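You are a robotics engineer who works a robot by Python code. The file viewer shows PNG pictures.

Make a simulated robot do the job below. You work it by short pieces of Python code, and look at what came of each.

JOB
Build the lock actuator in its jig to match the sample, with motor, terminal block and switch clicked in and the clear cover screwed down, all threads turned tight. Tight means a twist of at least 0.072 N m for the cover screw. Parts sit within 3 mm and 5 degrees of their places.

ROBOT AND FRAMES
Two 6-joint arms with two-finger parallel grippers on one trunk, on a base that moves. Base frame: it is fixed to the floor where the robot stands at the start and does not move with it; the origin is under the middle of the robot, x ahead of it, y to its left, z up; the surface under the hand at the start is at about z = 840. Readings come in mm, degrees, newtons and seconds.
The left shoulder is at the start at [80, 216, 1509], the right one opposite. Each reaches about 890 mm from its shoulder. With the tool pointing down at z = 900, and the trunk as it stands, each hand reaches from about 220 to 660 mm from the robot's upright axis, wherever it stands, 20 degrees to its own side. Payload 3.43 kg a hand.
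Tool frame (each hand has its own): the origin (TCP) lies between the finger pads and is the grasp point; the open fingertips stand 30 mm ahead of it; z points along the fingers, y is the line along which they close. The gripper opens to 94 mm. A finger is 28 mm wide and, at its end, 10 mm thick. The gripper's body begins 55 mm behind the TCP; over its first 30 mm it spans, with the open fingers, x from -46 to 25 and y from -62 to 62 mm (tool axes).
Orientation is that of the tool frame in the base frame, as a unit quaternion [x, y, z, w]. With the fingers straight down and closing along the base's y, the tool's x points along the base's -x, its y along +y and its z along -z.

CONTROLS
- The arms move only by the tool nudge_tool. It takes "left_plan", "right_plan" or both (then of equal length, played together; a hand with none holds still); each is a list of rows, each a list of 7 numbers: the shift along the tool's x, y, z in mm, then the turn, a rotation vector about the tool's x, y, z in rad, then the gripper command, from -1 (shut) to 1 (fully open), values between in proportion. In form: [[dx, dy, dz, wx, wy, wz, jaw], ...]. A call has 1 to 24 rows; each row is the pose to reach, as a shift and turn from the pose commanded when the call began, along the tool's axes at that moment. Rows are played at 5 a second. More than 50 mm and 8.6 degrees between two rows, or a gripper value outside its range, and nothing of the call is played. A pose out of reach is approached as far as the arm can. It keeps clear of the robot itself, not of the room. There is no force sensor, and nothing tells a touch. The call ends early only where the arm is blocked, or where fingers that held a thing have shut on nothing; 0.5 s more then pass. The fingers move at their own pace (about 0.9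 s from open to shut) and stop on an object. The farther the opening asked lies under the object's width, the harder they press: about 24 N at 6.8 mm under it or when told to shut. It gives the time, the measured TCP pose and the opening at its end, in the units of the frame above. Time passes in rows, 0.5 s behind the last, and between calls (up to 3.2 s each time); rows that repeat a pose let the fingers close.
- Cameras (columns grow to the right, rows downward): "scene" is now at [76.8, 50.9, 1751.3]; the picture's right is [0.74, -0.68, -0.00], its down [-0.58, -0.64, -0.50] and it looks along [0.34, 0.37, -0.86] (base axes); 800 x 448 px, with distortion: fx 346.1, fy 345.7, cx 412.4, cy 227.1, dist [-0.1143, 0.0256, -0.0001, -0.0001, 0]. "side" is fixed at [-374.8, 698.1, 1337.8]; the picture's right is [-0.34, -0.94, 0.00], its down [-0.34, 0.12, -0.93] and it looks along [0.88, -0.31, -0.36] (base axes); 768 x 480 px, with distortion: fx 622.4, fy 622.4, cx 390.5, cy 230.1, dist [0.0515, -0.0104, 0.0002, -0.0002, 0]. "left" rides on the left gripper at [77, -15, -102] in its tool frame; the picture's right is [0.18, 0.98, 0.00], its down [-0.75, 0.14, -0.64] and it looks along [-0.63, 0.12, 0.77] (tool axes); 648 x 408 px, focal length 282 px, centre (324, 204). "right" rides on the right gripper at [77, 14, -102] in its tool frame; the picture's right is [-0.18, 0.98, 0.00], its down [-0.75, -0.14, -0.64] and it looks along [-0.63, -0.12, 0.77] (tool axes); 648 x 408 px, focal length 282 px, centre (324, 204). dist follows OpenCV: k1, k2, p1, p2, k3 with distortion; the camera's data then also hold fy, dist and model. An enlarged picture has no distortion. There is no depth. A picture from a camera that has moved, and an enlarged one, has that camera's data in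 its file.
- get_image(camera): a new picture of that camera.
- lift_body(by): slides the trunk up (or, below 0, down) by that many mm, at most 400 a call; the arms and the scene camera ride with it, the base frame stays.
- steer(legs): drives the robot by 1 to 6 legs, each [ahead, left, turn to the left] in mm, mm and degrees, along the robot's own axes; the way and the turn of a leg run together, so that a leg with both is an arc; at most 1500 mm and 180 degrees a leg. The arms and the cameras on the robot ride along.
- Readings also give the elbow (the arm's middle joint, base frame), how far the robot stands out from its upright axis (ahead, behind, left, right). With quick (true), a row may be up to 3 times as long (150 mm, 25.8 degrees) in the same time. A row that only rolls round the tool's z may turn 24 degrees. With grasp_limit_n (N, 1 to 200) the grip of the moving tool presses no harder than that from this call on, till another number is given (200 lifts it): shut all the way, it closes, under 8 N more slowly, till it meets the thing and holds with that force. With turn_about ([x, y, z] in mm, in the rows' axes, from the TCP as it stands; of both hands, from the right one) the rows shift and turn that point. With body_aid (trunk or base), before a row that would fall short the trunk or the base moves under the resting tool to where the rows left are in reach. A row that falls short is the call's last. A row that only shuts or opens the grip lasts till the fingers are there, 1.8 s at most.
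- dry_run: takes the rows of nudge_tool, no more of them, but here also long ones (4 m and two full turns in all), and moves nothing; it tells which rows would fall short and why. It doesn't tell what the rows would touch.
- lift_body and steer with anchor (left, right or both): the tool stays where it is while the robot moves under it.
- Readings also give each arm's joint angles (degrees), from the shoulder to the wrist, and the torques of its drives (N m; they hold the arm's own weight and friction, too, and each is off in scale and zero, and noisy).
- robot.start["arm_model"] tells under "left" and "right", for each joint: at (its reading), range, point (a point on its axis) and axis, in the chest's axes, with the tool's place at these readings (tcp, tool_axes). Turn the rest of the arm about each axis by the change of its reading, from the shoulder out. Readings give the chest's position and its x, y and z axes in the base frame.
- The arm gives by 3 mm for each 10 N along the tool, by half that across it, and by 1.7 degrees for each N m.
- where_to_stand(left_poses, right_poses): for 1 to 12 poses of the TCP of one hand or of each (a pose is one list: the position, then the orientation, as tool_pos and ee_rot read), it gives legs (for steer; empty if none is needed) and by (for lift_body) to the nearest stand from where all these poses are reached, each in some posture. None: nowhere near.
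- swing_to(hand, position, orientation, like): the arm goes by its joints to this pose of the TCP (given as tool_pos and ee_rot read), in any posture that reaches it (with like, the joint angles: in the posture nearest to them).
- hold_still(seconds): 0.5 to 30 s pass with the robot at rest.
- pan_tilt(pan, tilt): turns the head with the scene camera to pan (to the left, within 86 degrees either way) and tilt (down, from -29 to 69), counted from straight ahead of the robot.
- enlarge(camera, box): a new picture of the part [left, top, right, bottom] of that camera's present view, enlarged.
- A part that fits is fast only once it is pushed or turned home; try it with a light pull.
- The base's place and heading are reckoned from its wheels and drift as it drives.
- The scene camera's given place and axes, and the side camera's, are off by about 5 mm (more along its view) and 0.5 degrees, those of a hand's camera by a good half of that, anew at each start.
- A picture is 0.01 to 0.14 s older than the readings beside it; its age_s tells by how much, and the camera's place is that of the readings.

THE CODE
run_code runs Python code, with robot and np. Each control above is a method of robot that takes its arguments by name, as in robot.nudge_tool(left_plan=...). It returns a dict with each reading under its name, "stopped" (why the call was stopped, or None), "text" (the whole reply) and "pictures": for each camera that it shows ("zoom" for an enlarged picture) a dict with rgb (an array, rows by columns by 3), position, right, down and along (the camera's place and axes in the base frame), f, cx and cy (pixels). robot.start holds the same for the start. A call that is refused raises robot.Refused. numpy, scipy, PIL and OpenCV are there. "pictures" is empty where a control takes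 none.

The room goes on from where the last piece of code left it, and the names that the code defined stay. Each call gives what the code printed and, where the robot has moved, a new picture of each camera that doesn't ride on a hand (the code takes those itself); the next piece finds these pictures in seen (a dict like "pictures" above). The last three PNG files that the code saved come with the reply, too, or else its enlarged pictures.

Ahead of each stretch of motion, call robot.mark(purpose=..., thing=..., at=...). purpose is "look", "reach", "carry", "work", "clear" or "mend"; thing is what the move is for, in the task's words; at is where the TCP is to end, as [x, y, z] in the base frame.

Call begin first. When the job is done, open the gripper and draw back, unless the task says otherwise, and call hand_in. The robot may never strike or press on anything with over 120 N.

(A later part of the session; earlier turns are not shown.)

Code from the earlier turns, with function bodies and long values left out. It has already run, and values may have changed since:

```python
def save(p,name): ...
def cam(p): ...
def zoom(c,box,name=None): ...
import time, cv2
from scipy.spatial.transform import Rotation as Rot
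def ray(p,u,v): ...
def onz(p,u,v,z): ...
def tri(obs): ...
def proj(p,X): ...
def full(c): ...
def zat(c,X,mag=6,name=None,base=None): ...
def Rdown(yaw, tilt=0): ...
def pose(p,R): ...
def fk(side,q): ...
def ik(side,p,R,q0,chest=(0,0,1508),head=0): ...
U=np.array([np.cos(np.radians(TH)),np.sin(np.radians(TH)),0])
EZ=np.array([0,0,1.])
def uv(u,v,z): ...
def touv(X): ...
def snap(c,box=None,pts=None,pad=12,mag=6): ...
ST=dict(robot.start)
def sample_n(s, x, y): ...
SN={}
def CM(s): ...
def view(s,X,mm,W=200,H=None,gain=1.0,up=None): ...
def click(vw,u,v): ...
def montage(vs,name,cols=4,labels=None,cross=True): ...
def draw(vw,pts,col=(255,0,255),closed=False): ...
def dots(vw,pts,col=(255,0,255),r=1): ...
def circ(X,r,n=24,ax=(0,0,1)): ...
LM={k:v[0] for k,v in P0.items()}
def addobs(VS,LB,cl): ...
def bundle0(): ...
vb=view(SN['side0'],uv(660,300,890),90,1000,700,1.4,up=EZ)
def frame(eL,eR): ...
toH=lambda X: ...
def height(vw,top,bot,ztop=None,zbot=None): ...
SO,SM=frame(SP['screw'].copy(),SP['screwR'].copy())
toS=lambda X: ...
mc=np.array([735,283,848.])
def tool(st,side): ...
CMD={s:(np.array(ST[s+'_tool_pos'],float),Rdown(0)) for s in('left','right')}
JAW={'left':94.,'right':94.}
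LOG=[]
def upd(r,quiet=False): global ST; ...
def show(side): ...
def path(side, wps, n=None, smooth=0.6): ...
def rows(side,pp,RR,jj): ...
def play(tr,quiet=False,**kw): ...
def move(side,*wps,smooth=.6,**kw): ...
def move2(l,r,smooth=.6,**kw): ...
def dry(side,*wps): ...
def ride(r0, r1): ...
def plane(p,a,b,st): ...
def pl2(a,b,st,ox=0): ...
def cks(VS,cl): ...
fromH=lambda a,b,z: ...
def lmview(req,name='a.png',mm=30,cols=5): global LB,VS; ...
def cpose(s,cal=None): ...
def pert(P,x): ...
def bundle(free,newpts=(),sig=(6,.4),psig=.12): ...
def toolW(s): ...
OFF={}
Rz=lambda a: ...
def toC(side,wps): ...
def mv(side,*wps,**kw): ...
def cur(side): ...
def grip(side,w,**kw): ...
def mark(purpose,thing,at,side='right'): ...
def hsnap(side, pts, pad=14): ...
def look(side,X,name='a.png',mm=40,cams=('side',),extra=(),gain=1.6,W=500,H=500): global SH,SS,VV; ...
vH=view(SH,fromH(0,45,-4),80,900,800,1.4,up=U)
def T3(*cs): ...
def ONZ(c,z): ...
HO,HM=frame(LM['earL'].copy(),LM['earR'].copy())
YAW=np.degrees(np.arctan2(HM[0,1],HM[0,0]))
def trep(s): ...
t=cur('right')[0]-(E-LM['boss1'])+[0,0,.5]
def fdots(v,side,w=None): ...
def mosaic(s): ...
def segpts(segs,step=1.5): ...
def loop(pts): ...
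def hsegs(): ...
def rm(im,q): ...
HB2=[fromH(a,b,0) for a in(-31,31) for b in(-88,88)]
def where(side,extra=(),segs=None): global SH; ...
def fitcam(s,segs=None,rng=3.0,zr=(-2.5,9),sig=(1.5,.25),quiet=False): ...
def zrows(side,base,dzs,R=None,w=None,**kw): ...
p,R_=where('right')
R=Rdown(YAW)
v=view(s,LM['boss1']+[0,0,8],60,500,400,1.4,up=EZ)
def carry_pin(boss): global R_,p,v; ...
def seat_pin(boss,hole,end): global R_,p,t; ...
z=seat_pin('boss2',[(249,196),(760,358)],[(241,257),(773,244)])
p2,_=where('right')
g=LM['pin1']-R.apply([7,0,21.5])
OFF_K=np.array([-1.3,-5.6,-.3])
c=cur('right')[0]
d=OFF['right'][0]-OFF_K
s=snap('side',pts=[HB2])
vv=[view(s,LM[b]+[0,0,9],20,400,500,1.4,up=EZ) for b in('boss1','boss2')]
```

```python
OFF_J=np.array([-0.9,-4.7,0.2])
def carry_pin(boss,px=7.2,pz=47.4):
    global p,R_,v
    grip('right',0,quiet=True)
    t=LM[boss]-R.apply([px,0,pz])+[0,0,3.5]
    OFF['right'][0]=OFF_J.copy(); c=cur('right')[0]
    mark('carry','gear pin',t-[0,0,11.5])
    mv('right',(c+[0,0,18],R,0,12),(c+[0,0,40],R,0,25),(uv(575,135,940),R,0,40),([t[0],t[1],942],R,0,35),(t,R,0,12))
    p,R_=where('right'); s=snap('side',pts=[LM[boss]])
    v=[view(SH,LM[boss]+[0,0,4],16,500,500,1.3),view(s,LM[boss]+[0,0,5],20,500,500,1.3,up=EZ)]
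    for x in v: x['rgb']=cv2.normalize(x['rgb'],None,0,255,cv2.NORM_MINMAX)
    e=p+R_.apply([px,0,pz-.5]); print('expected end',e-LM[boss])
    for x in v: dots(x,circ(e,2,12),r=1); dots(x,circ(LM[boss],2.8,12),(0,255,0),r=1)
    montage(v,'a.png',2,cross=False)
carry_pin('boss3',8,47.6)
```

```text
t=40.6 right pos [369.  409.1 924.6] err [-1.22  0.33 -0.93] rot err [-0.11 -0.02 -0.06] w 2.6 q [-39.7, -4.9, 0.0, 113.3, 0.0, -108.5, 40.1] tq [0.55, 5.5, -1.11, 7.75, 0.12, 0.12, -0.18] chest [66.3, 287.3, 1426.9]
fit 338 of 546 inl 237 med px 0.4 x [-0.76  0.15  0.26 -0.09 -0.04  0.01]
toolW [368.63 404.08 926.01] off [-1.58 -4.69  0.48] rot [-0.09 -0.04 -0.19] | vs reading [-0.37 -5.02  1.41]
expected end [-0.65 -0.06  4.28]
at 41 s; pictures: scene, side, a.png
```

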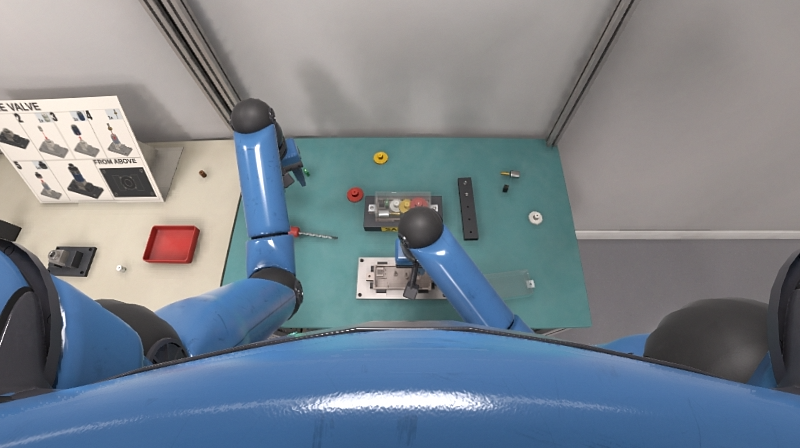

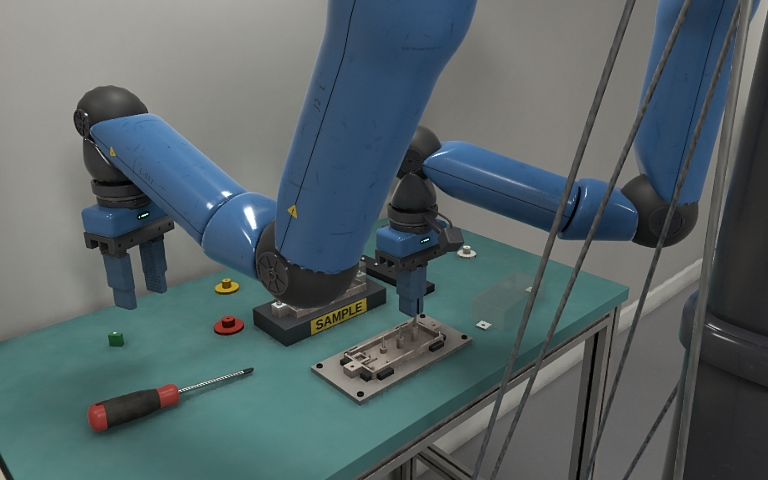

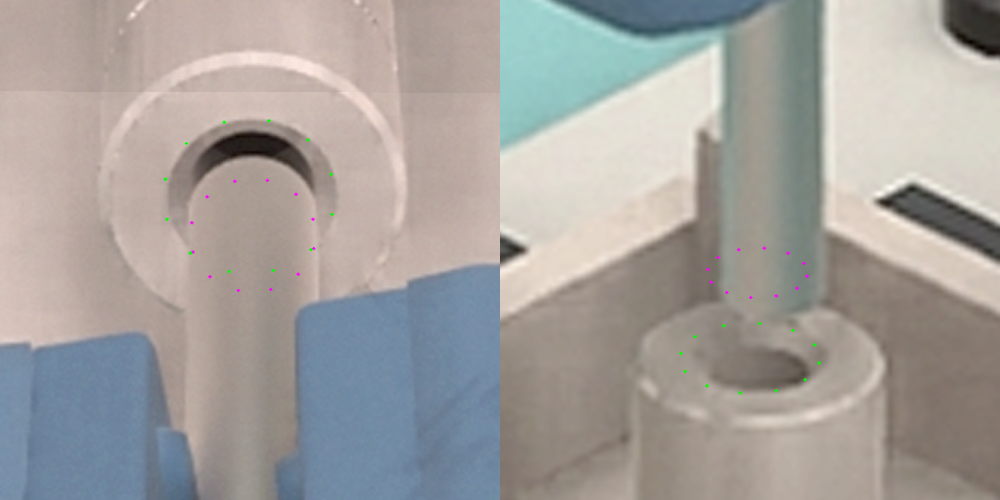

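```python
Hh=T3(*cks(v,[(252,195),(759,358)])); E=T3(*cks(v,[(252,213),(772,290)])); print('pin end - hole',E-Hh)
OFF['right'][0]=p-CMD['right'][0]
t=cur('right')[0]-(E-Hh)+[0,0,.5]
mark('work','gear pin',t-[0,0,10])
zrows('right',t,[2,1,-1.5,-4.5,-7.5,-10.5,-13,-15,-15,-11.5])
p,R_=where('right'); print('depth of hand',p[2]-t[2])
if p[2]-t[2]<-7.5:
    mark('clear','gear pin',t+[0,0,30]); grip('right',24,quiet=True)
sc=snap('scene',box=[490,160,550,235]); sc['pose']=SN['scene1']['pose']
vm=[view(SN['side0'],mc,64,500,400,1.3,up=EZ),view(SN['scene0'],mc,64,500,400,1.3,up=U)]
montage(vm,'a.png',2,cross=False)
save(view(SN['left0'],SO+np.array([-15,35,2])@SM,64,1000,600,1.3,up=U),'b.png')
```

```text
pin end - hole [-0.98 -0.22  3.59]
t=42.9 right pos [370.1 410.4 911. ] err [-1.09  1.41  0.06] rot err [-0.02  0.11  0.05] w 2.6 q [-39.4, -5.0, 0.0, 111.0, 0.0, -106.1, 39.8] tq [-0.1, 5.04, -1.01, 6.54, -0.12, 0.34, -0.08] chest [66.1, 287.0, 1426.8]
fit 328 of 546 inl 244 med px 0.42 x [ 0.03  1.19  1.5  -0.36 -0.1  -0.26]
toolW [369.91 404.52 912.93] off [-1.28 -4.48  1.99] rot [-0.36 -0.1  -0.46] | vs reading [-0.19 -5.88  1.93]
depth of hand -9.992187710289386
at 44 s; pictures: scene, side, a.png, b.png
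```

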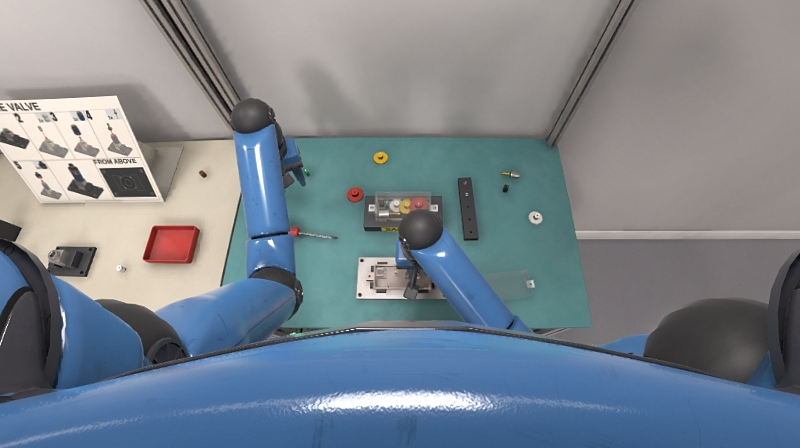

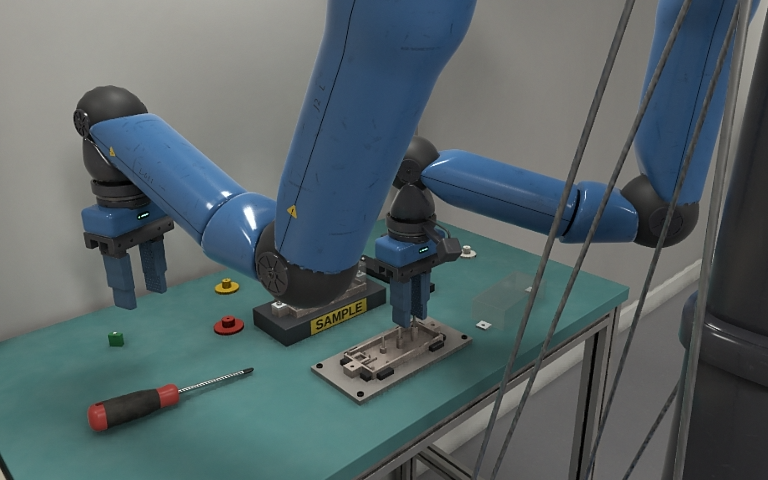

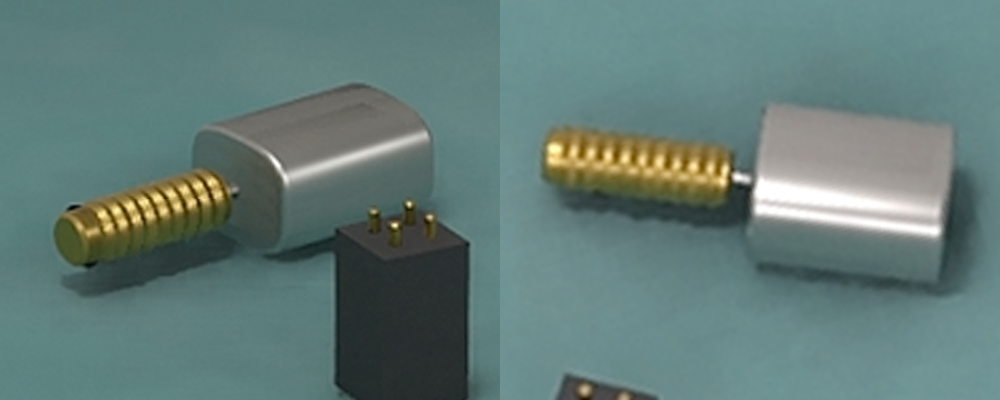

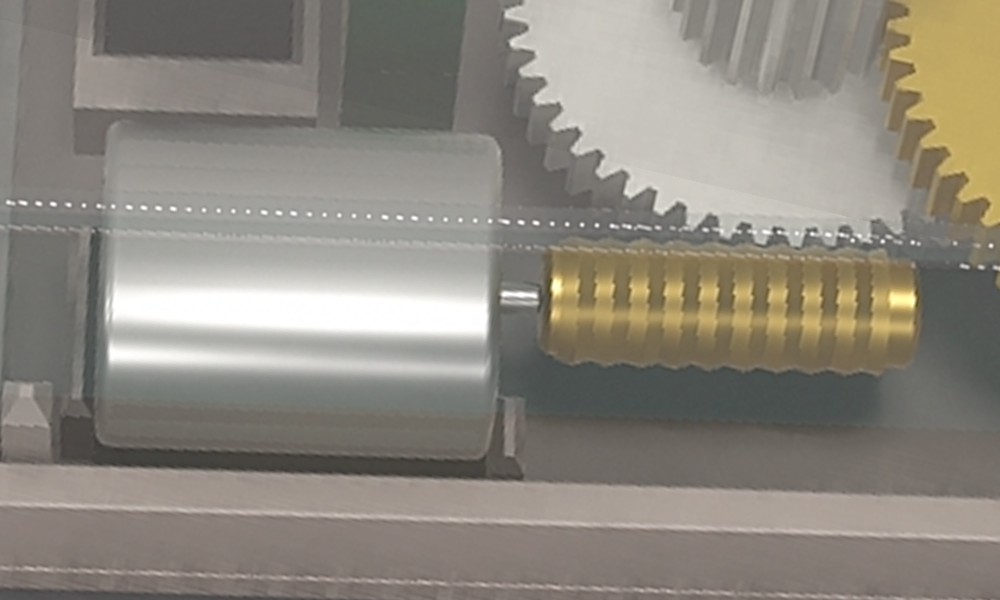

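```python
wt=T3(*cks(vm,[(70,241),(545,155)])); print(wt,T3.res); wf=T3(*cks(vm,[(238,189),(753,180)])); print(wf,T3.res,np.linalg.norm(wt-wf))
ax=(wf-wt);ax[2]=0;ax/=np.linalg.norm(ax); myaw=np.degrees(np.arctan2(ax[1],ax[0])); print(myaw)
MC=wf+12.5*ax; print('motor centre',MC,touv(MC),'term rel',(LM['term']-MC)@ax,np.cross(ax,LM['term']-MC)[2])
vs_=view(SN['left0'],SO+np.array([-15,35,2])@SM,64,1000,600,1.3,up=U)
for z_ in(.8,1.3,1.8): print(z_,[toS(onz(vs_,*q,SO[2]+z_)) for q in[(520,296),(916,315),(498,295)]],[toS(onz(vb,*q,SO[2]+z_)) for q in[(862,361)]])
def motor_wire(c,R):  # x along the axis, away from the worm
    a=np.linspace(0,2*np.pi,33); pr=np.c_[0*a,10*np.sign(np.cos(a))*np.abs(np.cos(a))**.5,7.6*np.sign(np.sin(a))*np.abs(np.sin(a))**.5]
    w=np.c_[0*a,4*np.cos(a),4*np.sin(a)]
    return [c+R.apply(pr+[x,0,0]) for x in(-12.5,12.5)]+[c+R.apply(w+[x,0,0]) for x in(-15.5,-39.5)]
SY=np.degrees(np.arctan2(SM[0,1],SM[0,0]))
w1=view(SN['left0'],SO+np.array([-15,35,2])@SM,64,500,300,1.3,up=U);w2=view(SN['side0'],SO+np.array([-15,35,2])@SM,64,500,300,1.3,up=EZ)
w3=view(SN['side0'],mc,64,500,300,1.3,up=EZ);w4=view(sc,mc,64,500,300,1.3,up=U)
for w in(w1,w2):
    for l in motor_wire(SO+np.array([-14.6,47.3,1.5])@SM,Rz(SY+90)): draw(w,l)
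for w in(w3,w4):
    for l in motor_wire(MC,Rz(myaw)): draw(w,l)
montage([w1,w2,w3,w4],'a.png',2,cross=False)
for n,q,z_ in [('rib top',(400,436),-2.3),('end rib',(263,570),-2.3),('stop',(586,640),-2.3),('bed',(309,468),-6.3),('bed',(547,461),-6.3),('bed',(550,684),-6.3),('bed',(305,690),-6.3)]: print(n,toH(onz(vH,*q,HO[2]+z_)),toH(ONZ(click(vH,*q),HO[2]+z_)))
```

```text
[729.7  309.42 848.3 ] 0.079869078857775
[737.58 283.73 848.68] 0.0642364342164825 26.872475666654427
-72.94339955909787
motor centre [741.25 271.78 848.68] [787.97 -49.09 848.68] term rel -26.55480985537749 -51.477090997723785
0.8 [array([-13.97,  33.63,   0.8 ]), array([-14.37,   7.98,   0.8 ]), array([-13.96,  35.05,   0.8 ])] [array([-12.78,   7.03,   0.8 ])]
1.3 [array([-14.26,  33.66,   1.3 ]), array([-14.66,   8.07,   1.3 ]), array([-14.24,  35.08,   1.3 ])] [array([-13.57,   7.61,   1.3 ])]
1.8 [array([-14.54,  33.7 ,   1.8 ]), array([-14.94,   8.15,   1.8 ]), array([-14.52,  35.11,   1.8 ])] [array([-14.35,   8.19,   1.8 ])]
rib top [-3.99 49.21 -2.3 ] [-3.31 49.48 -2.3 ]
end rib [-15.87  60.9   -2.3 ] [-15.16  61.15  -2.3 ]
stop [-22.75  33.35  -2.3 ] [-22.02  33.7   -2.3 ]
bed [-5.18 57.99 -6.3 ] [-4.5  58.22 -6.3 ]
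bed [-5.3 36.6 -6.3] [-4.62 36.91 -6.3 ]
bed [-25.41  36.63  -6.3 ] [-24.68  36.97  -6.3 ]
bed [-25.46  57.65  -6.3 ] [-24.71  57.92  -6.3 ]
at 44 s; pictures: a.png
```

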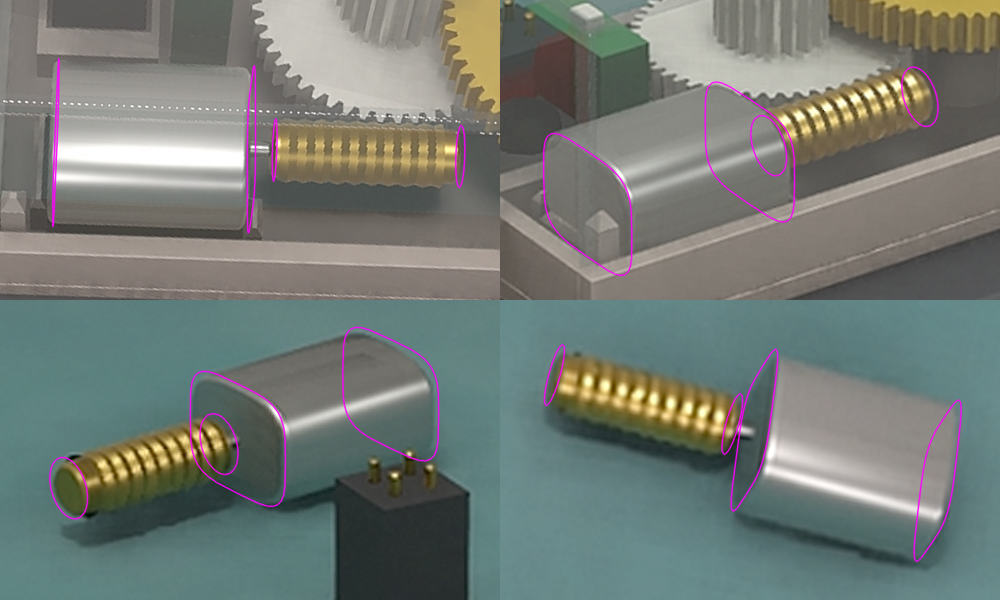

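```python
MC[2]=848.5
Rm=Rdown(myaw); g=MC-Rm.apply([-3,0,29])
OFF['right'][0]=np.array([-.6,-5.9,.2]); c=cur('right')[0]
mark('reach','motor',g)
mv('right',(c+[0,0,30],R,24,20),(g+[0,0,45],Rm,34,40),(g,Rm,34,15))
look('right',MC-8*ax,None,mm=80,H=500,extra=[[MC-45*ax,MC+15*ax],LM['term']])
for w in VV:
    for l in motor_wire(MC,Rz(myaw)): draw(w,l)
    fdots(w,'right')
montage(VV,'a.png',2,cross=False)
s=snap('side',pts=[HB2]); vv=[view(s,LM[b]+[0,0,9],20,300,380,1.4,up=EZ) for b in('boss1','boss2','boss3')]
for x,b in zip(vv,('boss1','boss2','boss3')): dots(x,circ(LM[b],5,12)); dots(x,circ(LM[b]+[0,0,18],1.5,8))
montage(vv,'b.png',3,cross=False)
```

```text
t=47.8 right pos [740.5 280.8 876.7] err [-0.47  0.25 -0.6 ] rot err [ 0.2   0.28 -0.01] w 32.5 q [7.1, 31.9, 0.0, 54.2, 0.3, -86.2, 89.7] tq [-0.43, 16.3, -0.52, 7.05, 0.0, 0.12, -0.06] chest [66.5, 287.3, 1426.9]
at 48 s; pictures: scene, side, a.png, b.png
```

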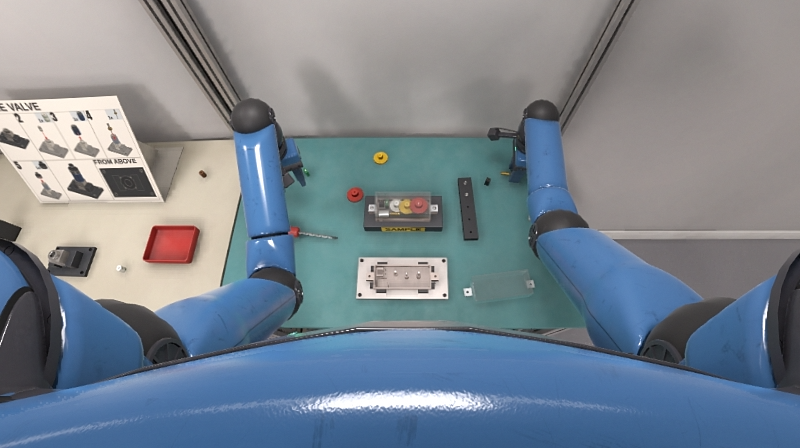

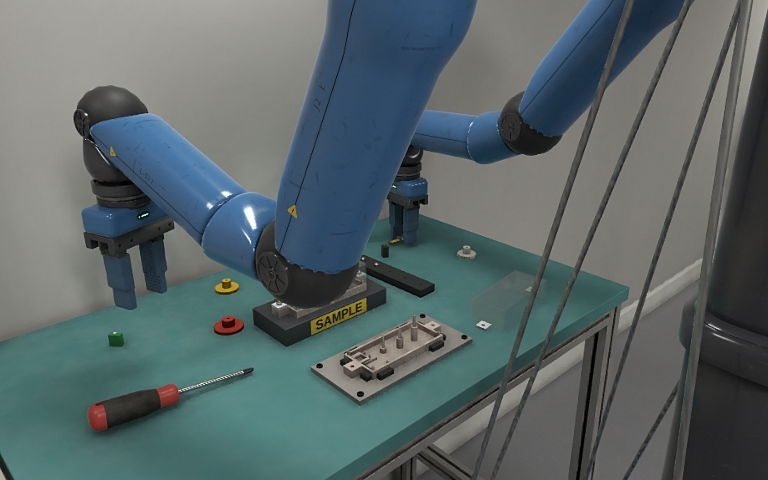

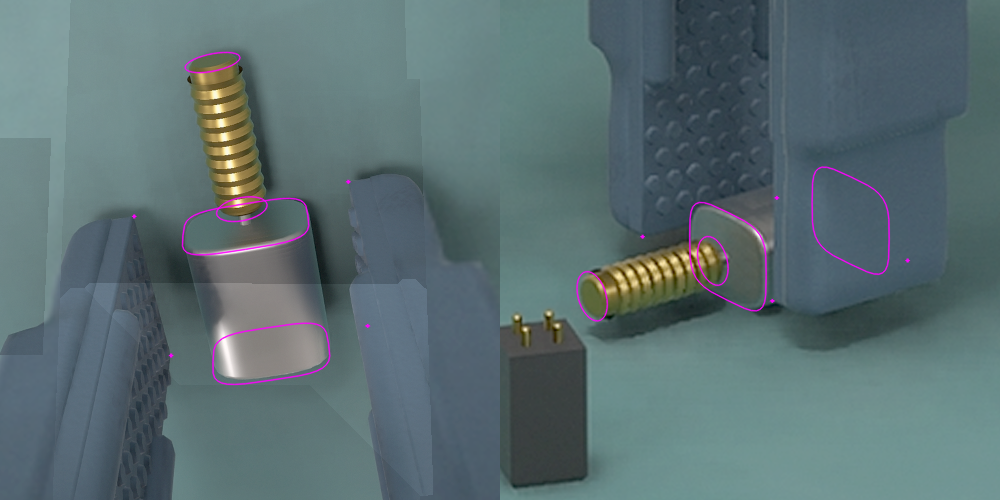

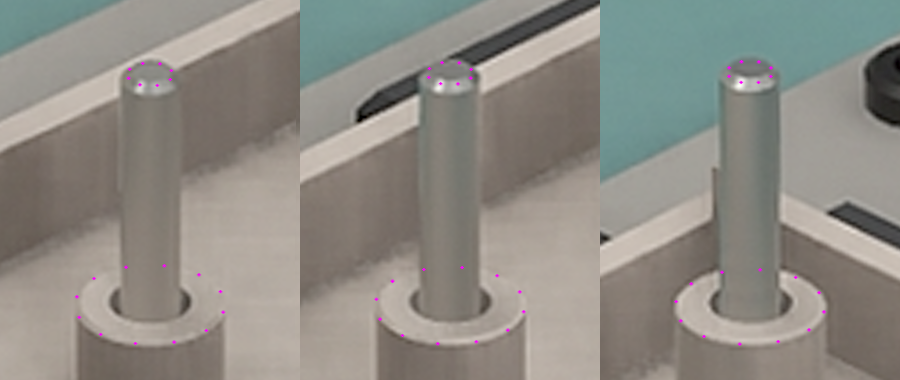

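```python
sc2=snap('scene',box=[285,145,550,305]); sc2['pose']=SN['scene1']['pose']
a_=view(SN['scene1'],uv(640,230,841),800,1000,520,1.1,up=U);b_=view(sc2,uv(640,230,841),800,1000,520,1.1,up=U)
montage([a_,b_],'a.png',1,cross=False)
tp=ONZ((sc2,np.array(cv2.undistortPoints(np.array([[[488.,180]]]),np.array([[346.1,0,412.4],[0,345.7,227.1],[0,0,1]]),sc2['dist'])[0,0])),862.5); print(tp,touv(tp),touv(LM['term']))
look('right',tp-[0,0,6],'b.png',mm=40,cams=('side','scene'),W=333,H=400); SN['r5']=SH; vt=VV
st,cm_=LOG[-2]; print(touv(cm_['right'][0]))
```

```text
[683.54 334.76 862.5 ] [760.45  31.78 862.5 ] [739.92 -16.75 862.5 ]
[504.28 225.3  910.94]
at 48 s; pictures: a.png, b.png
```

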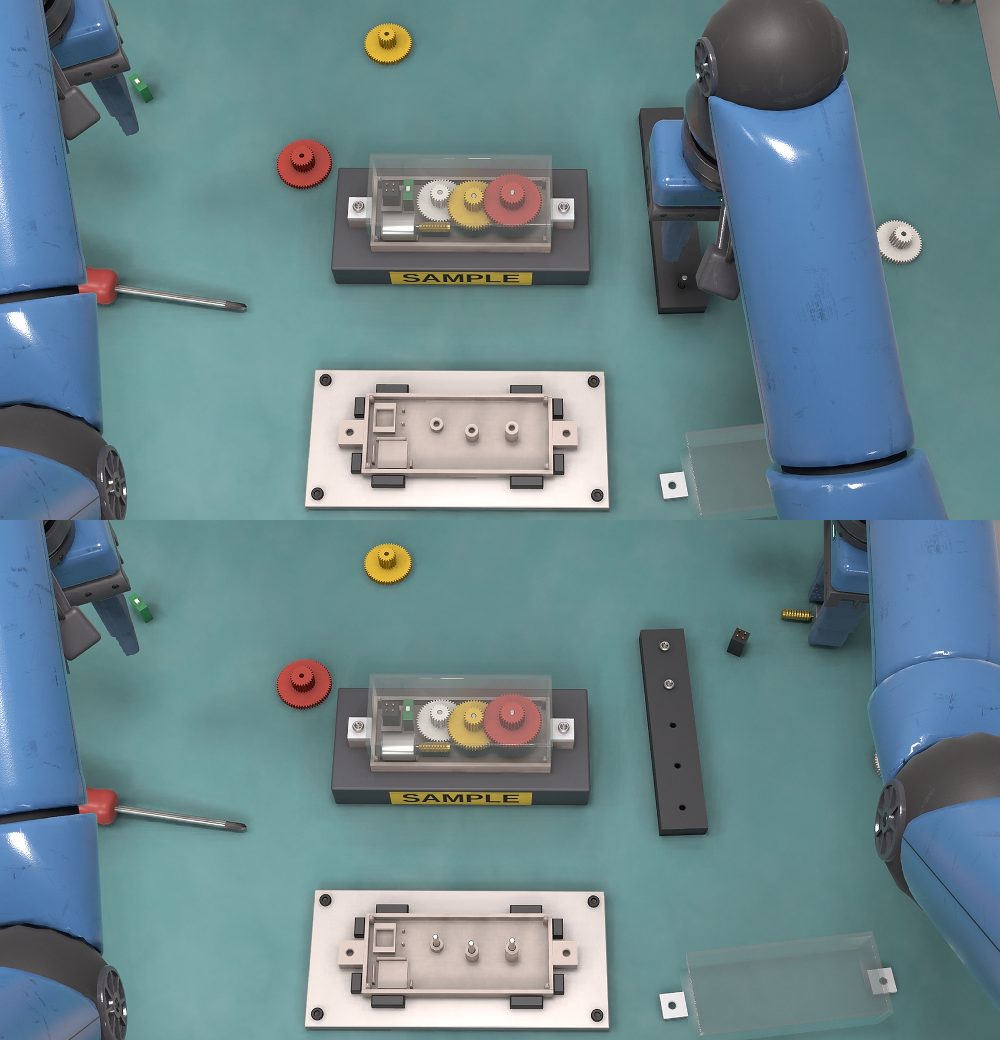

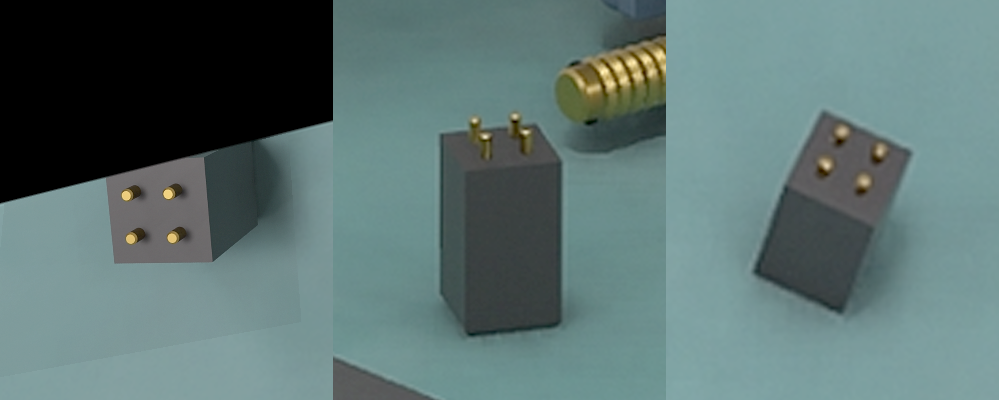

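```python
grip('right',0)
Rp=Rdown(YAW+90); MT=fromH(-14.7,47.4,1.6); t=MT-Rp.apply([-3,0,29])
OFF['right'][0]=np.array([-.7,-4.5,0.2]); c=cur('right')[0]
mark('carry','motor',t)
mv('right',(c+[0,0,12],Rm,0,12),(c+[0,0,50],Rdown(myaw+12),0,25),(uv(570,130,942),Rdown(25),0,40),([t[0],t[1],942],Rdown(YAW+82),0,40),(t+[0,0,25],Rp,0,20),(t+[0,0,7],Rp,0,9))
p,R_=where('right'); s=snap('side',pts=[[MT+[0,0,15],fromH(-15,5,0),fromH(0,85,0)]])
v=[view(SH,fromH(-14.7,38,3),70,500,560,1.4),view(s,fromH(-14.7,40,3),70,500,560,1.4,up=EZ)]
mc_=p+R_.apply([-3,0,29]); print(toH(mc_))
for w in v:
    for l in motor_wire(mc_,R_*Rot.from_quat([0,1,0,0])): draw(w,l)
montage(v,'a.png',2,cross=False)
```

```text
t=48.5 right pos [740.7 280.9 876.3] err [-0.27  0.35 -1.  ] rot err [ 0.14  0.18 -0.01] w 19.2 q [7.0, 31.9, 0.0, 54.0, 0.2, -86.1, 89.7] tq [0.14, 16.48, -0.66, 6.9, 0.05, 0.13, -0.09] chest [66.5, 287.3, 1426.9]
t=55.0 right pos [315.5 476.9 896.2] err [-0.32  0.72 -1.97] rot err [0.06 0.1  0.06] w 19.2 q [-52.0, 1.4, 0.0, 101.4, 0.2, -102.7, -37.5] tq [-0.06, 8.38, -0.61, 7.27, -0.04, -0.05, -0.09] chest [66.7, 288.5, 1428.3]
fit 201 of 546 inl 129 med px 0.63 x [-0.13  0.02 -0.35 -0.01  0.12 -0.29]
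toolW [315.16 471.77 898.05] off [-0.66 -4.4  -0.12] rot [-0.02  0.12 -0.49] | vs reading [-0.34 -5.13  1.85]
[-14.67  47.49   8.28]
at 55 s; pictures: scene, side, a.png
```

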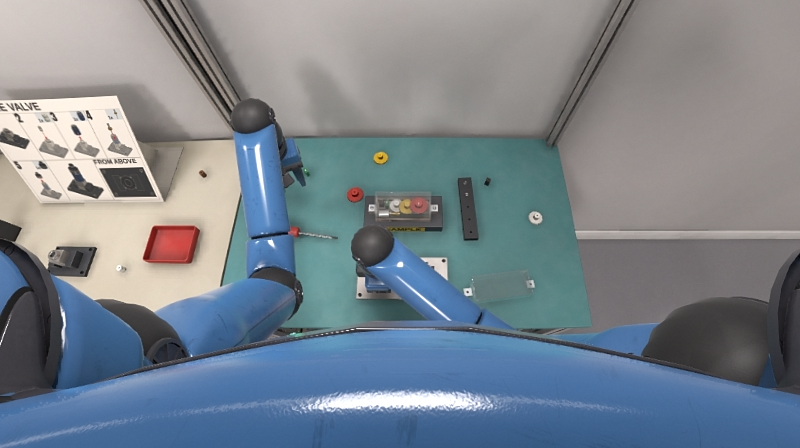

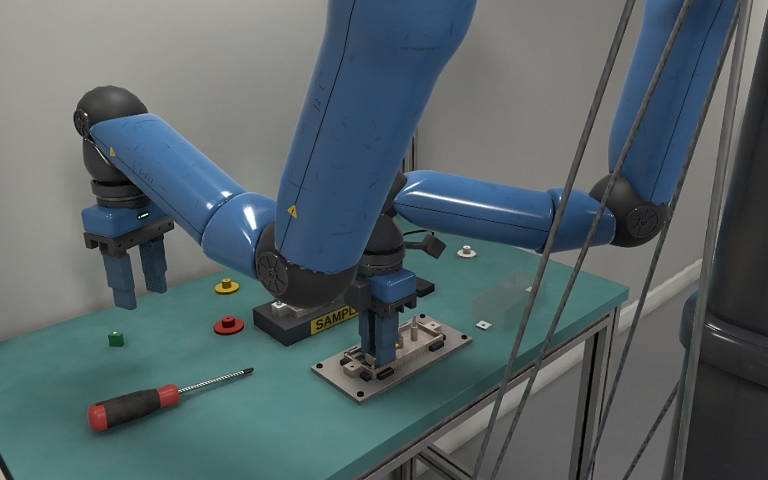

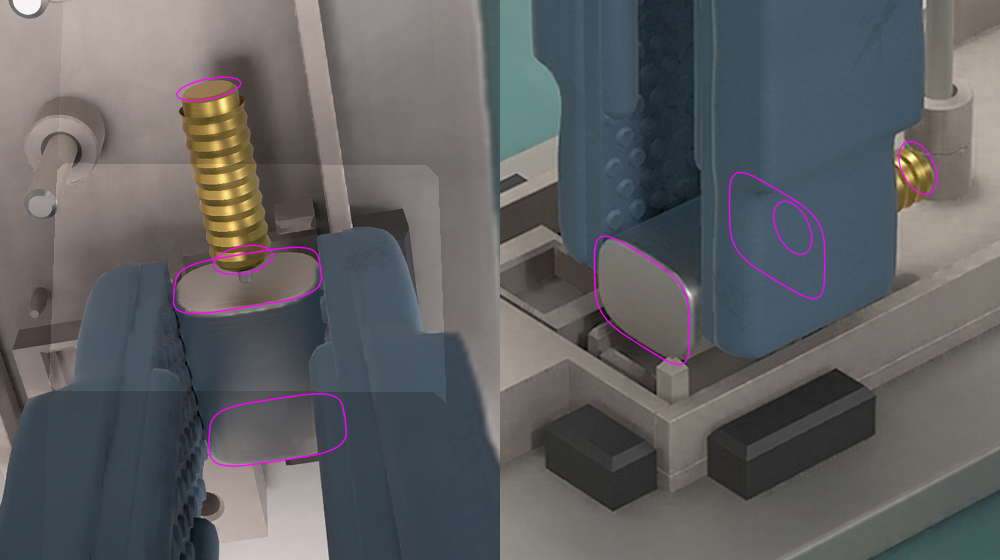

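```python
OFF['right'][0]=p-CMD['right'][0]; OFF['right'][1]=Rz(-.3)
mark('work','motor',t)
zrows('right',t,[5,3,1,-1,-3,-4.5],R=Rp)
def mview(dz=0):
    global p,R_,v
    p,R_=where('right'); s=snap('side',pts=[[MT+[0,0,15],fromH(-15,5,0),fromH(0,85,0)]])
    v=[view(SH,fromH(-14.7,38,3),70,500,560,1.4),view(s,fromH(-14.7,40,3),70,500,560,1.4,up=EZ)]
    print('by hand',toH(p+R_.apply([-3,0,29])))
    for w in v:
        for l in motor_wire(MT+[0,0,dz],Rz(YAW+90)): draw(w,l)
        dots(w,[LM['boss1']+[0,0,18],LM['earL'],LM['peg2'],LM['postNL']],(0,255,0))
    montage(v,'a.png',2,cross=False)
mview()
```

```text
t=56.3 right pos [314.  476.8 890.5] err [-1.78  0.72  3.51] rot err [-0.   -0.   -0.19] w 19.2 q [-52.0, 1.4, 0.0, 100.2, 0.1, -101.6, -37.5] tq [-0.52, 5.95, -0.58, 3.84, 0.12, 0.86, -0.04] chest [66.4, 287.3, 1428.8]
fit 205 of 546 inl 128 med px 0.64 x [-0.25 -0.65  4.91  0.03  0.12 -0.29]
toolW [315.05 471.18 891.86] off [-0.73 -4.9   4.86] rot [ 0.03  0.12 -0.59] | vs reading [ 1.05 -5.62  1.36]
by hand [-14.99  47.01   2.09]
at 56 s; pictures: scene, side, a.png
```

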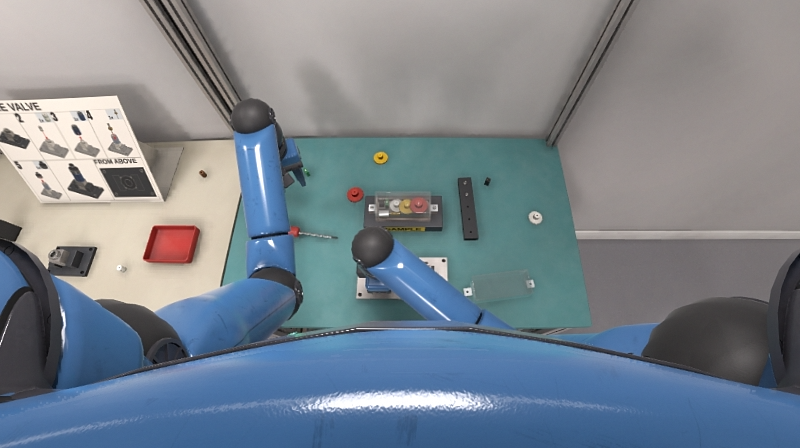

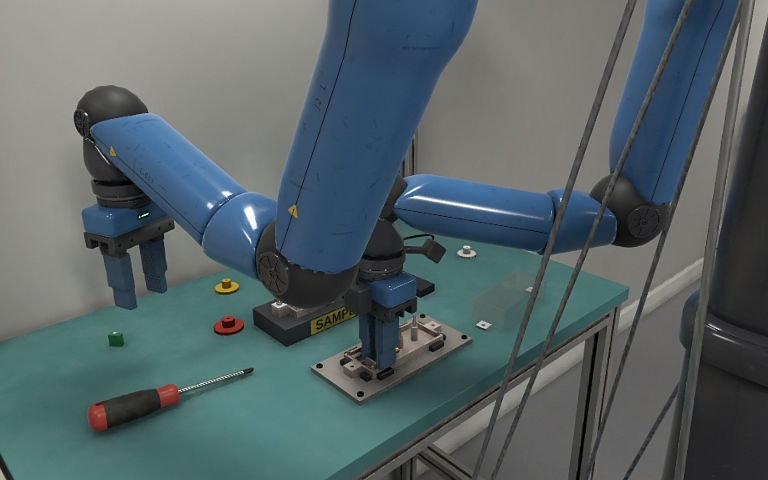

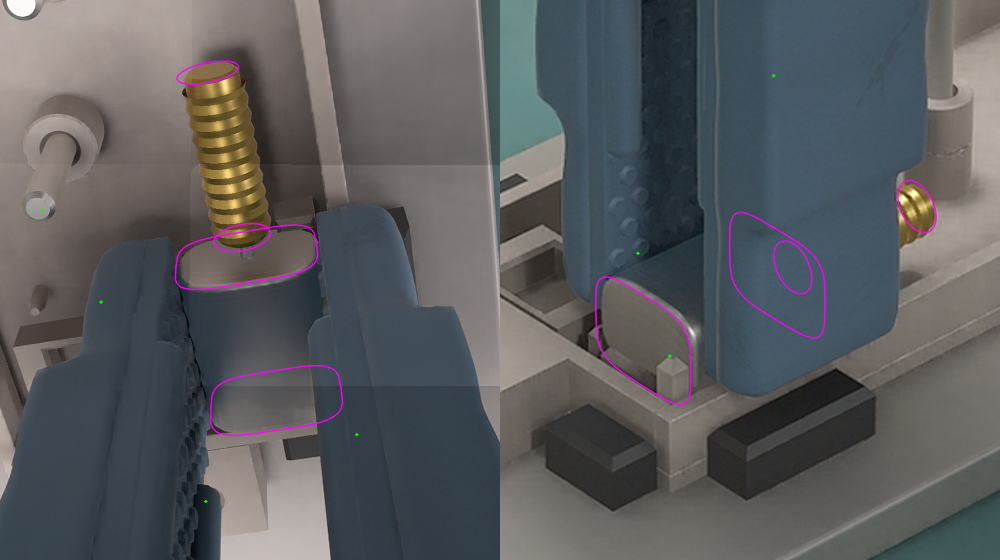

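```python
v_a=v
zrows('right',t,[-7,-9,-10],R=Rp); mview(); v_b=v
zrows('right',t,[-5,0,2.8],R=Rp); mview(); v_c=v
montage([v_b[1],v_c[1]],'a.png',2,cross=False)
```

```text
t=57.1 right pos [314.  476.8 890.3] err [-1.78  0.72  8.81] rot err [ 0.16  0.03 -0.04] w 19.2 q [-52.0, 1.5, 0.0, 100.0, 0.1, -101.4, -37.5] tq [-0.16, 2.91, -0.69, 0.43, 0.22, 1.16, -0.06] chest [65.5, 286.2, 1428.1]
fit 208 of 546 inl 155 med px 0.95 x [ 1.3   2.08  4.94 -0.01  0.21 -0.35]
toolW [316.51 473.86 886.37] off [ 0.73 -2.21  4.88] rot [-0.01  0.21 -0.65] | vs reading [ 2.51 -2.94 -3.93]
by hand [-12.64  48.89  -3.39]
t=58.1 right pos [314.5 477.1 892.9] err [-1.28  1.02 -1.39] rot err [ 0.06  0.1  -0.04] w 19.2 q [-52.0, 1.2, 0.0, 101.1, 0.2, -102.1, -37.5] tq [-0.28, 8.11, -1.06, 7.61, -0.11, 0.0, -0.08] chest [66.6, 287.7, 1428.7]
fit 199 of 546 inl 112 med px 0.7 x [-0.6  -1.71  1.56  0.01  0.2  -0.4 ]
toolW [314.7  470.13 895.81] off [-1.08 -5.95  1.52] rot [ 0.01  0.2  -0.7 ] | vs reading [ 0.2  -6.97  2.91]
by hand [-15.77  46.19   6.05]
at 58 s; pictures: scene, side, a.png
```

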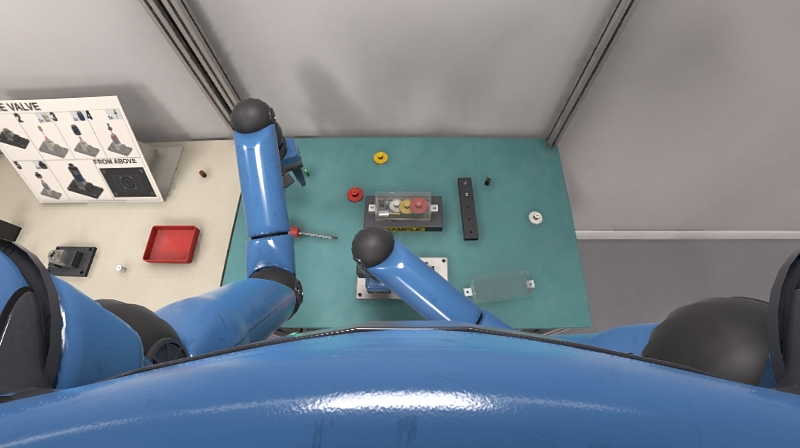

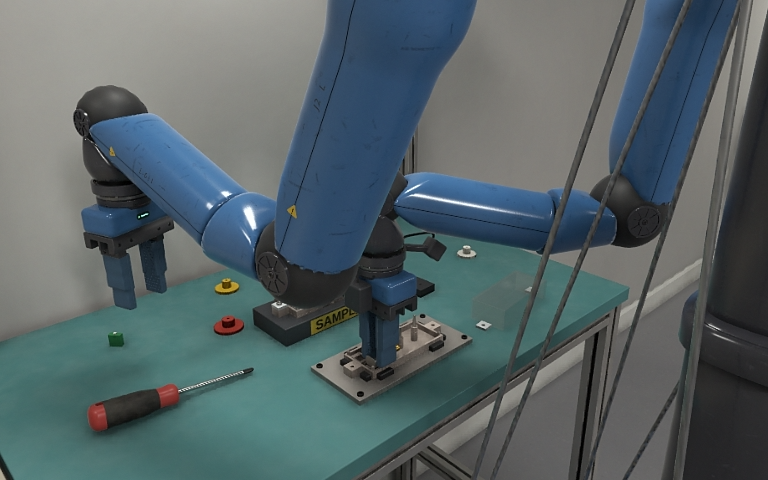

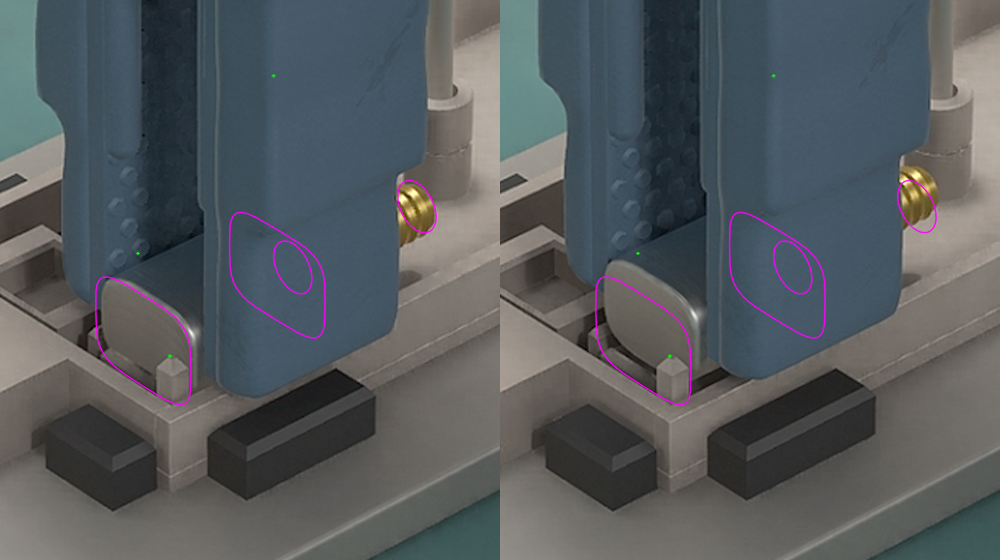

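```python
sb=v_b[1]['snap']
w1=view(SN['side0'],SO+np.array([-15,56,2])@SM,36,500,500,1.4,up=EZ); w2=view(sb,fromH(-15,56,2),36,500,500,1.4,up=EZ)
w3=view(SN['side0'],SO+np.array([-15,14,2])@SM,36,500,400,1.4,up=EZ); w4=view(sb,fromH(-15,14,2),36,500,400,1.4,up=EZ)
for w,f_,y in[(w1,lambda *a:SO+np.array(a)@SM,SY),(w2,fromH,YAW),(w3,lambda *a:SO+np.array(a)@SM,SY),(w4,fromH,YAW)]:
    for l in motor_wire(f_(-14.7,47.4,1.6),Rz(y+90)): dots(w,l)
    dots(w,[f_(-30,b,0) for b in np.arange(-11,70,4)]+[f_(a,69,0) for a in np.arange(-30,-9,4)]+[f_(-25.8,64.8,6.7)],(0,255,0))
montage([w1,w2,w3,w4],'a.png',2,cross=False)
```

```text
at 58 s; pictures: a.png
```

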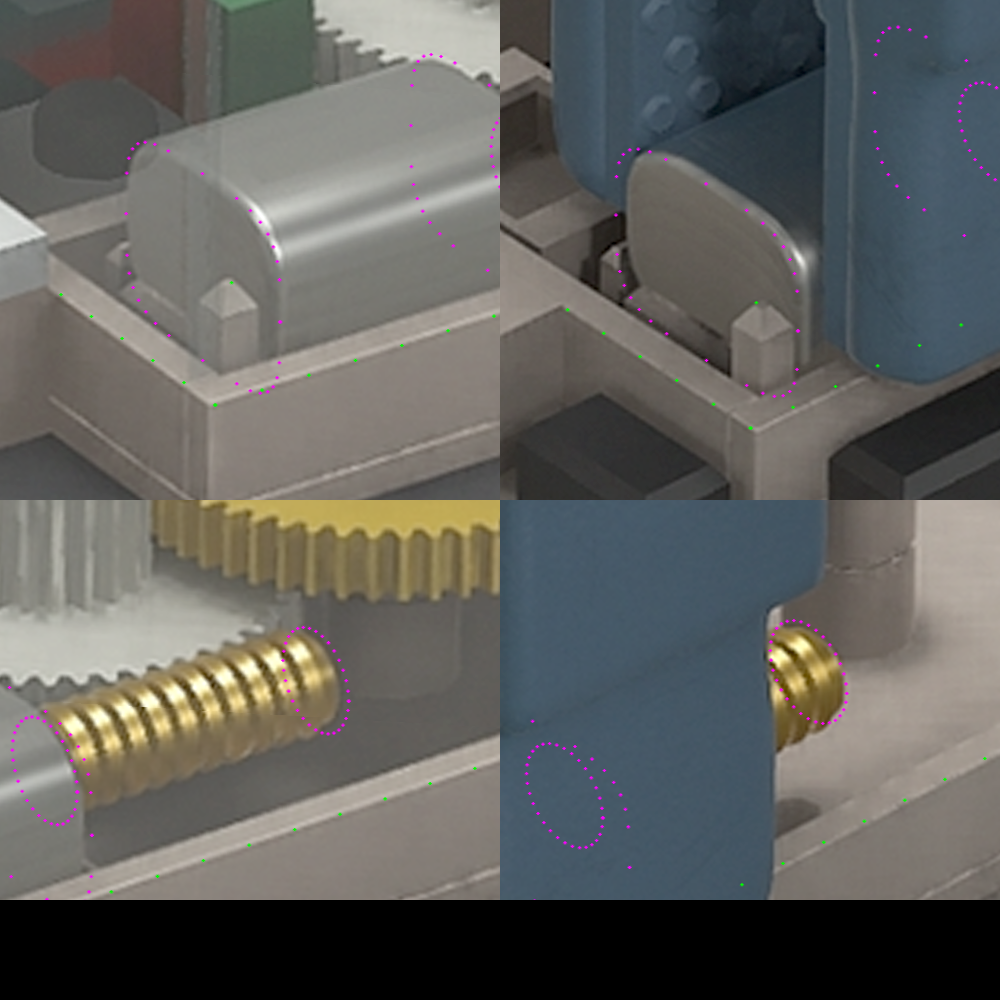

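```python
def track(sa,sb,X,mm=10,rng=10):
    k=12; a=view(sa,X,mm,int(mm*k),up=EZ)['rgb']; b=view(sb,X,mm+2*rng,int((mm+2*rng)*k),up=EZ)['rgb']
    def F(i):
        g=cv2.GaussianBlur(np.log(i.astype('f4')+8),(0,0),1.5); return np.dstack([cv2.Sobel(g[...,0],cv2.CV_32F,1,0),cv2.Sobel(g[...,0],cv2.CV_32F,0,1)])
    m=cv2.matchTemplate(F(b),F(a)[4:-4,4:-4].copy(),cv2.TM_CCORR_NORMED); y,x=np.unravel_index(m[1:-1,1:-1].argmax(),m[1:-1,1:-1].shape); y+=1;x+=1
    sub=lambda l,c,r:.5*(l-r)/(l-2*c+r)
    dx=(x+sub(*m[y,x-1:x+2])-4)/k-rng; dy=(y+sub(*m[y-1:y+2,x])-4)/k-rng
    d=np.array(X)-cpose(sa)[0]; ce=np.linalg.norm(d[:2])/np.linalg.norm(d)
    return np.array([dx,-dy/ce,m.max()])
REF=sb
def mtrack():
    global sl
    sl=snap('side',pts=[[MT+[0,0,15],fromH(-15,5,0),fromH(0,85,0)]])
    print('   motor',track(REF,sl,fromH(-16,60,7),9),'finger',track(REF,sl,fromH(-5,55,20),9),'housing',track(REF,sl,LM['earL'],12,4))
mark('mend','motor',t)
zrows('right',t,[5.5,7.5,6,4.5,3,2,1.2],R=Rp); mtrack()
zrows('right',t,[.2,-.8],R=Rp); mtrack()
save(view(sl,fromH(-14.7,40,3),70,500,400,1.4,up=EZ),'a.png')
```

```text
t=59.8 right pos [314.9 476.5 890.9] err [-0.88  0.42 -1.79] rot err [ 0.22  0.13 -0.04] w 19.2 q [-52.0, 1.1, 0.0, 100.9, 0.3, -101.9, -37.5] tq [0.64, 8.33, -0.46, 7.11, -0.09, -0.03, -0.15] chest [66.6, 287.9, 1428.8]
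   motor [0.83 1.8  0.97] finger [0.59 1.96 0.82] housing [ 0.17 -0.03  0.98]
t=60.5 right pos [315.1 476.8 890. ] err [-0.68  0.72 -0.69] rot err [ 0.06  0.1  -0.04] w 19.2 q [-51.9, 1.2, 0.0, 100.5, 0.2, -101.6, -37.5] tq [0.01, 7.97, -0.96, 6.72, -0.32, -0.04, -0.13] chest [66.5, 287.6, 1428.8]
   motor [0.35 0.41 0.97] finger [0.09 0.58 0.85] housing [0.04 0.1  0.98]
at 61 s; pictures: scene, side, a.png
```

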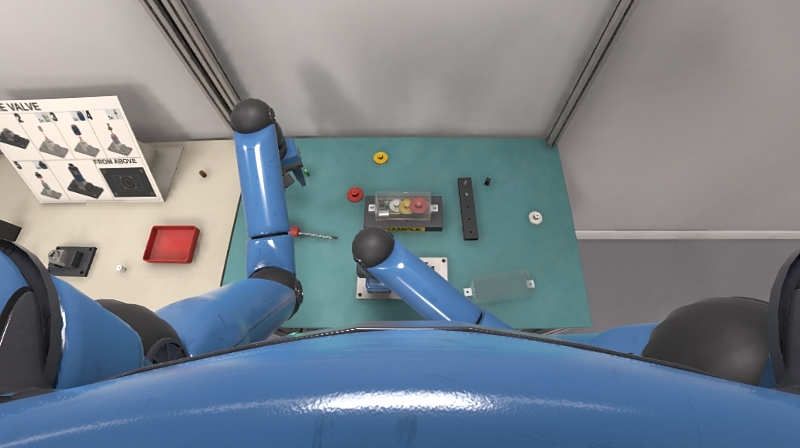

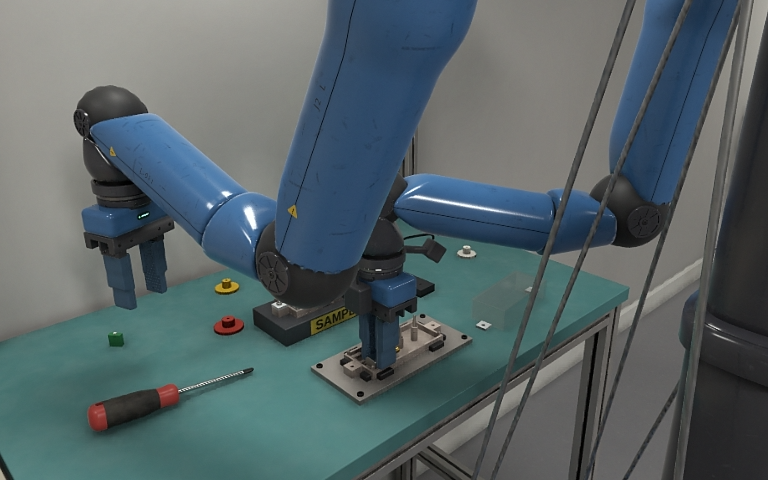

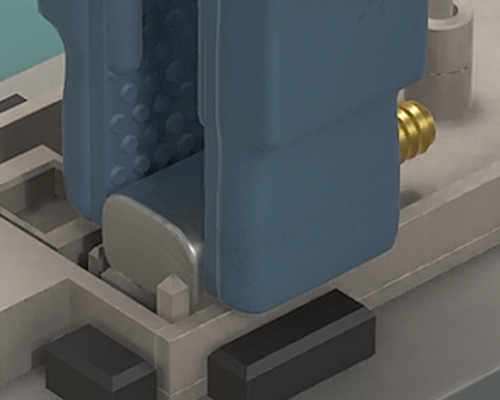

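```python
def press(side,base,dzs,R,z0=0,k=.07,**kw):
    # goes down by dzs, easing toward the shoulder as the arm bends
    c=np.array(ST['chest position'])+np.array([80,216 if side=='left' else -216,0])@np.array(ST['chest axes']); d=c-base; d[2]=0; d/=np.linalg.norm(d); n=len(dzs)
    return play({side:(np.array([np.array(base)+[0,0,z]+d*k*max(z0-z,0)-OFF[side][0] for z in dzs]),Rot.concatenate([OFF[side][1].inv()*R]*n),np.full(n,JAW[side]))},**kw)
mark('work','motor',t)
press('right',t,[-4,-8,-12,-15,-16.5],Rp); mtrack()
save(view(sl,fromH(-14.7,40,3),70,700,500,1.4,up=EZ),'a.png')
```

```text
t=61.8 right pos [315.  476.8 889.5] err [-0.5   1.84 14.51] rot err [ 0.38  0.16 -0.04] w 19.2 q [-51.8, 1.4, 0.0, 100.1, 0.3, -101.2, -37.7] tq [-0.19, -3.34, -0.43, -4.99, 0.44, 1.23, -0.16] chest [63.5, 286.9, 1428.3]
   motor [-0.01 -0.11  0.98] finger [ 0.05 -0.18  0.88] housing [-0.   -0.01  0.99]
at 62 s; pictures: scene, side, a.png
```

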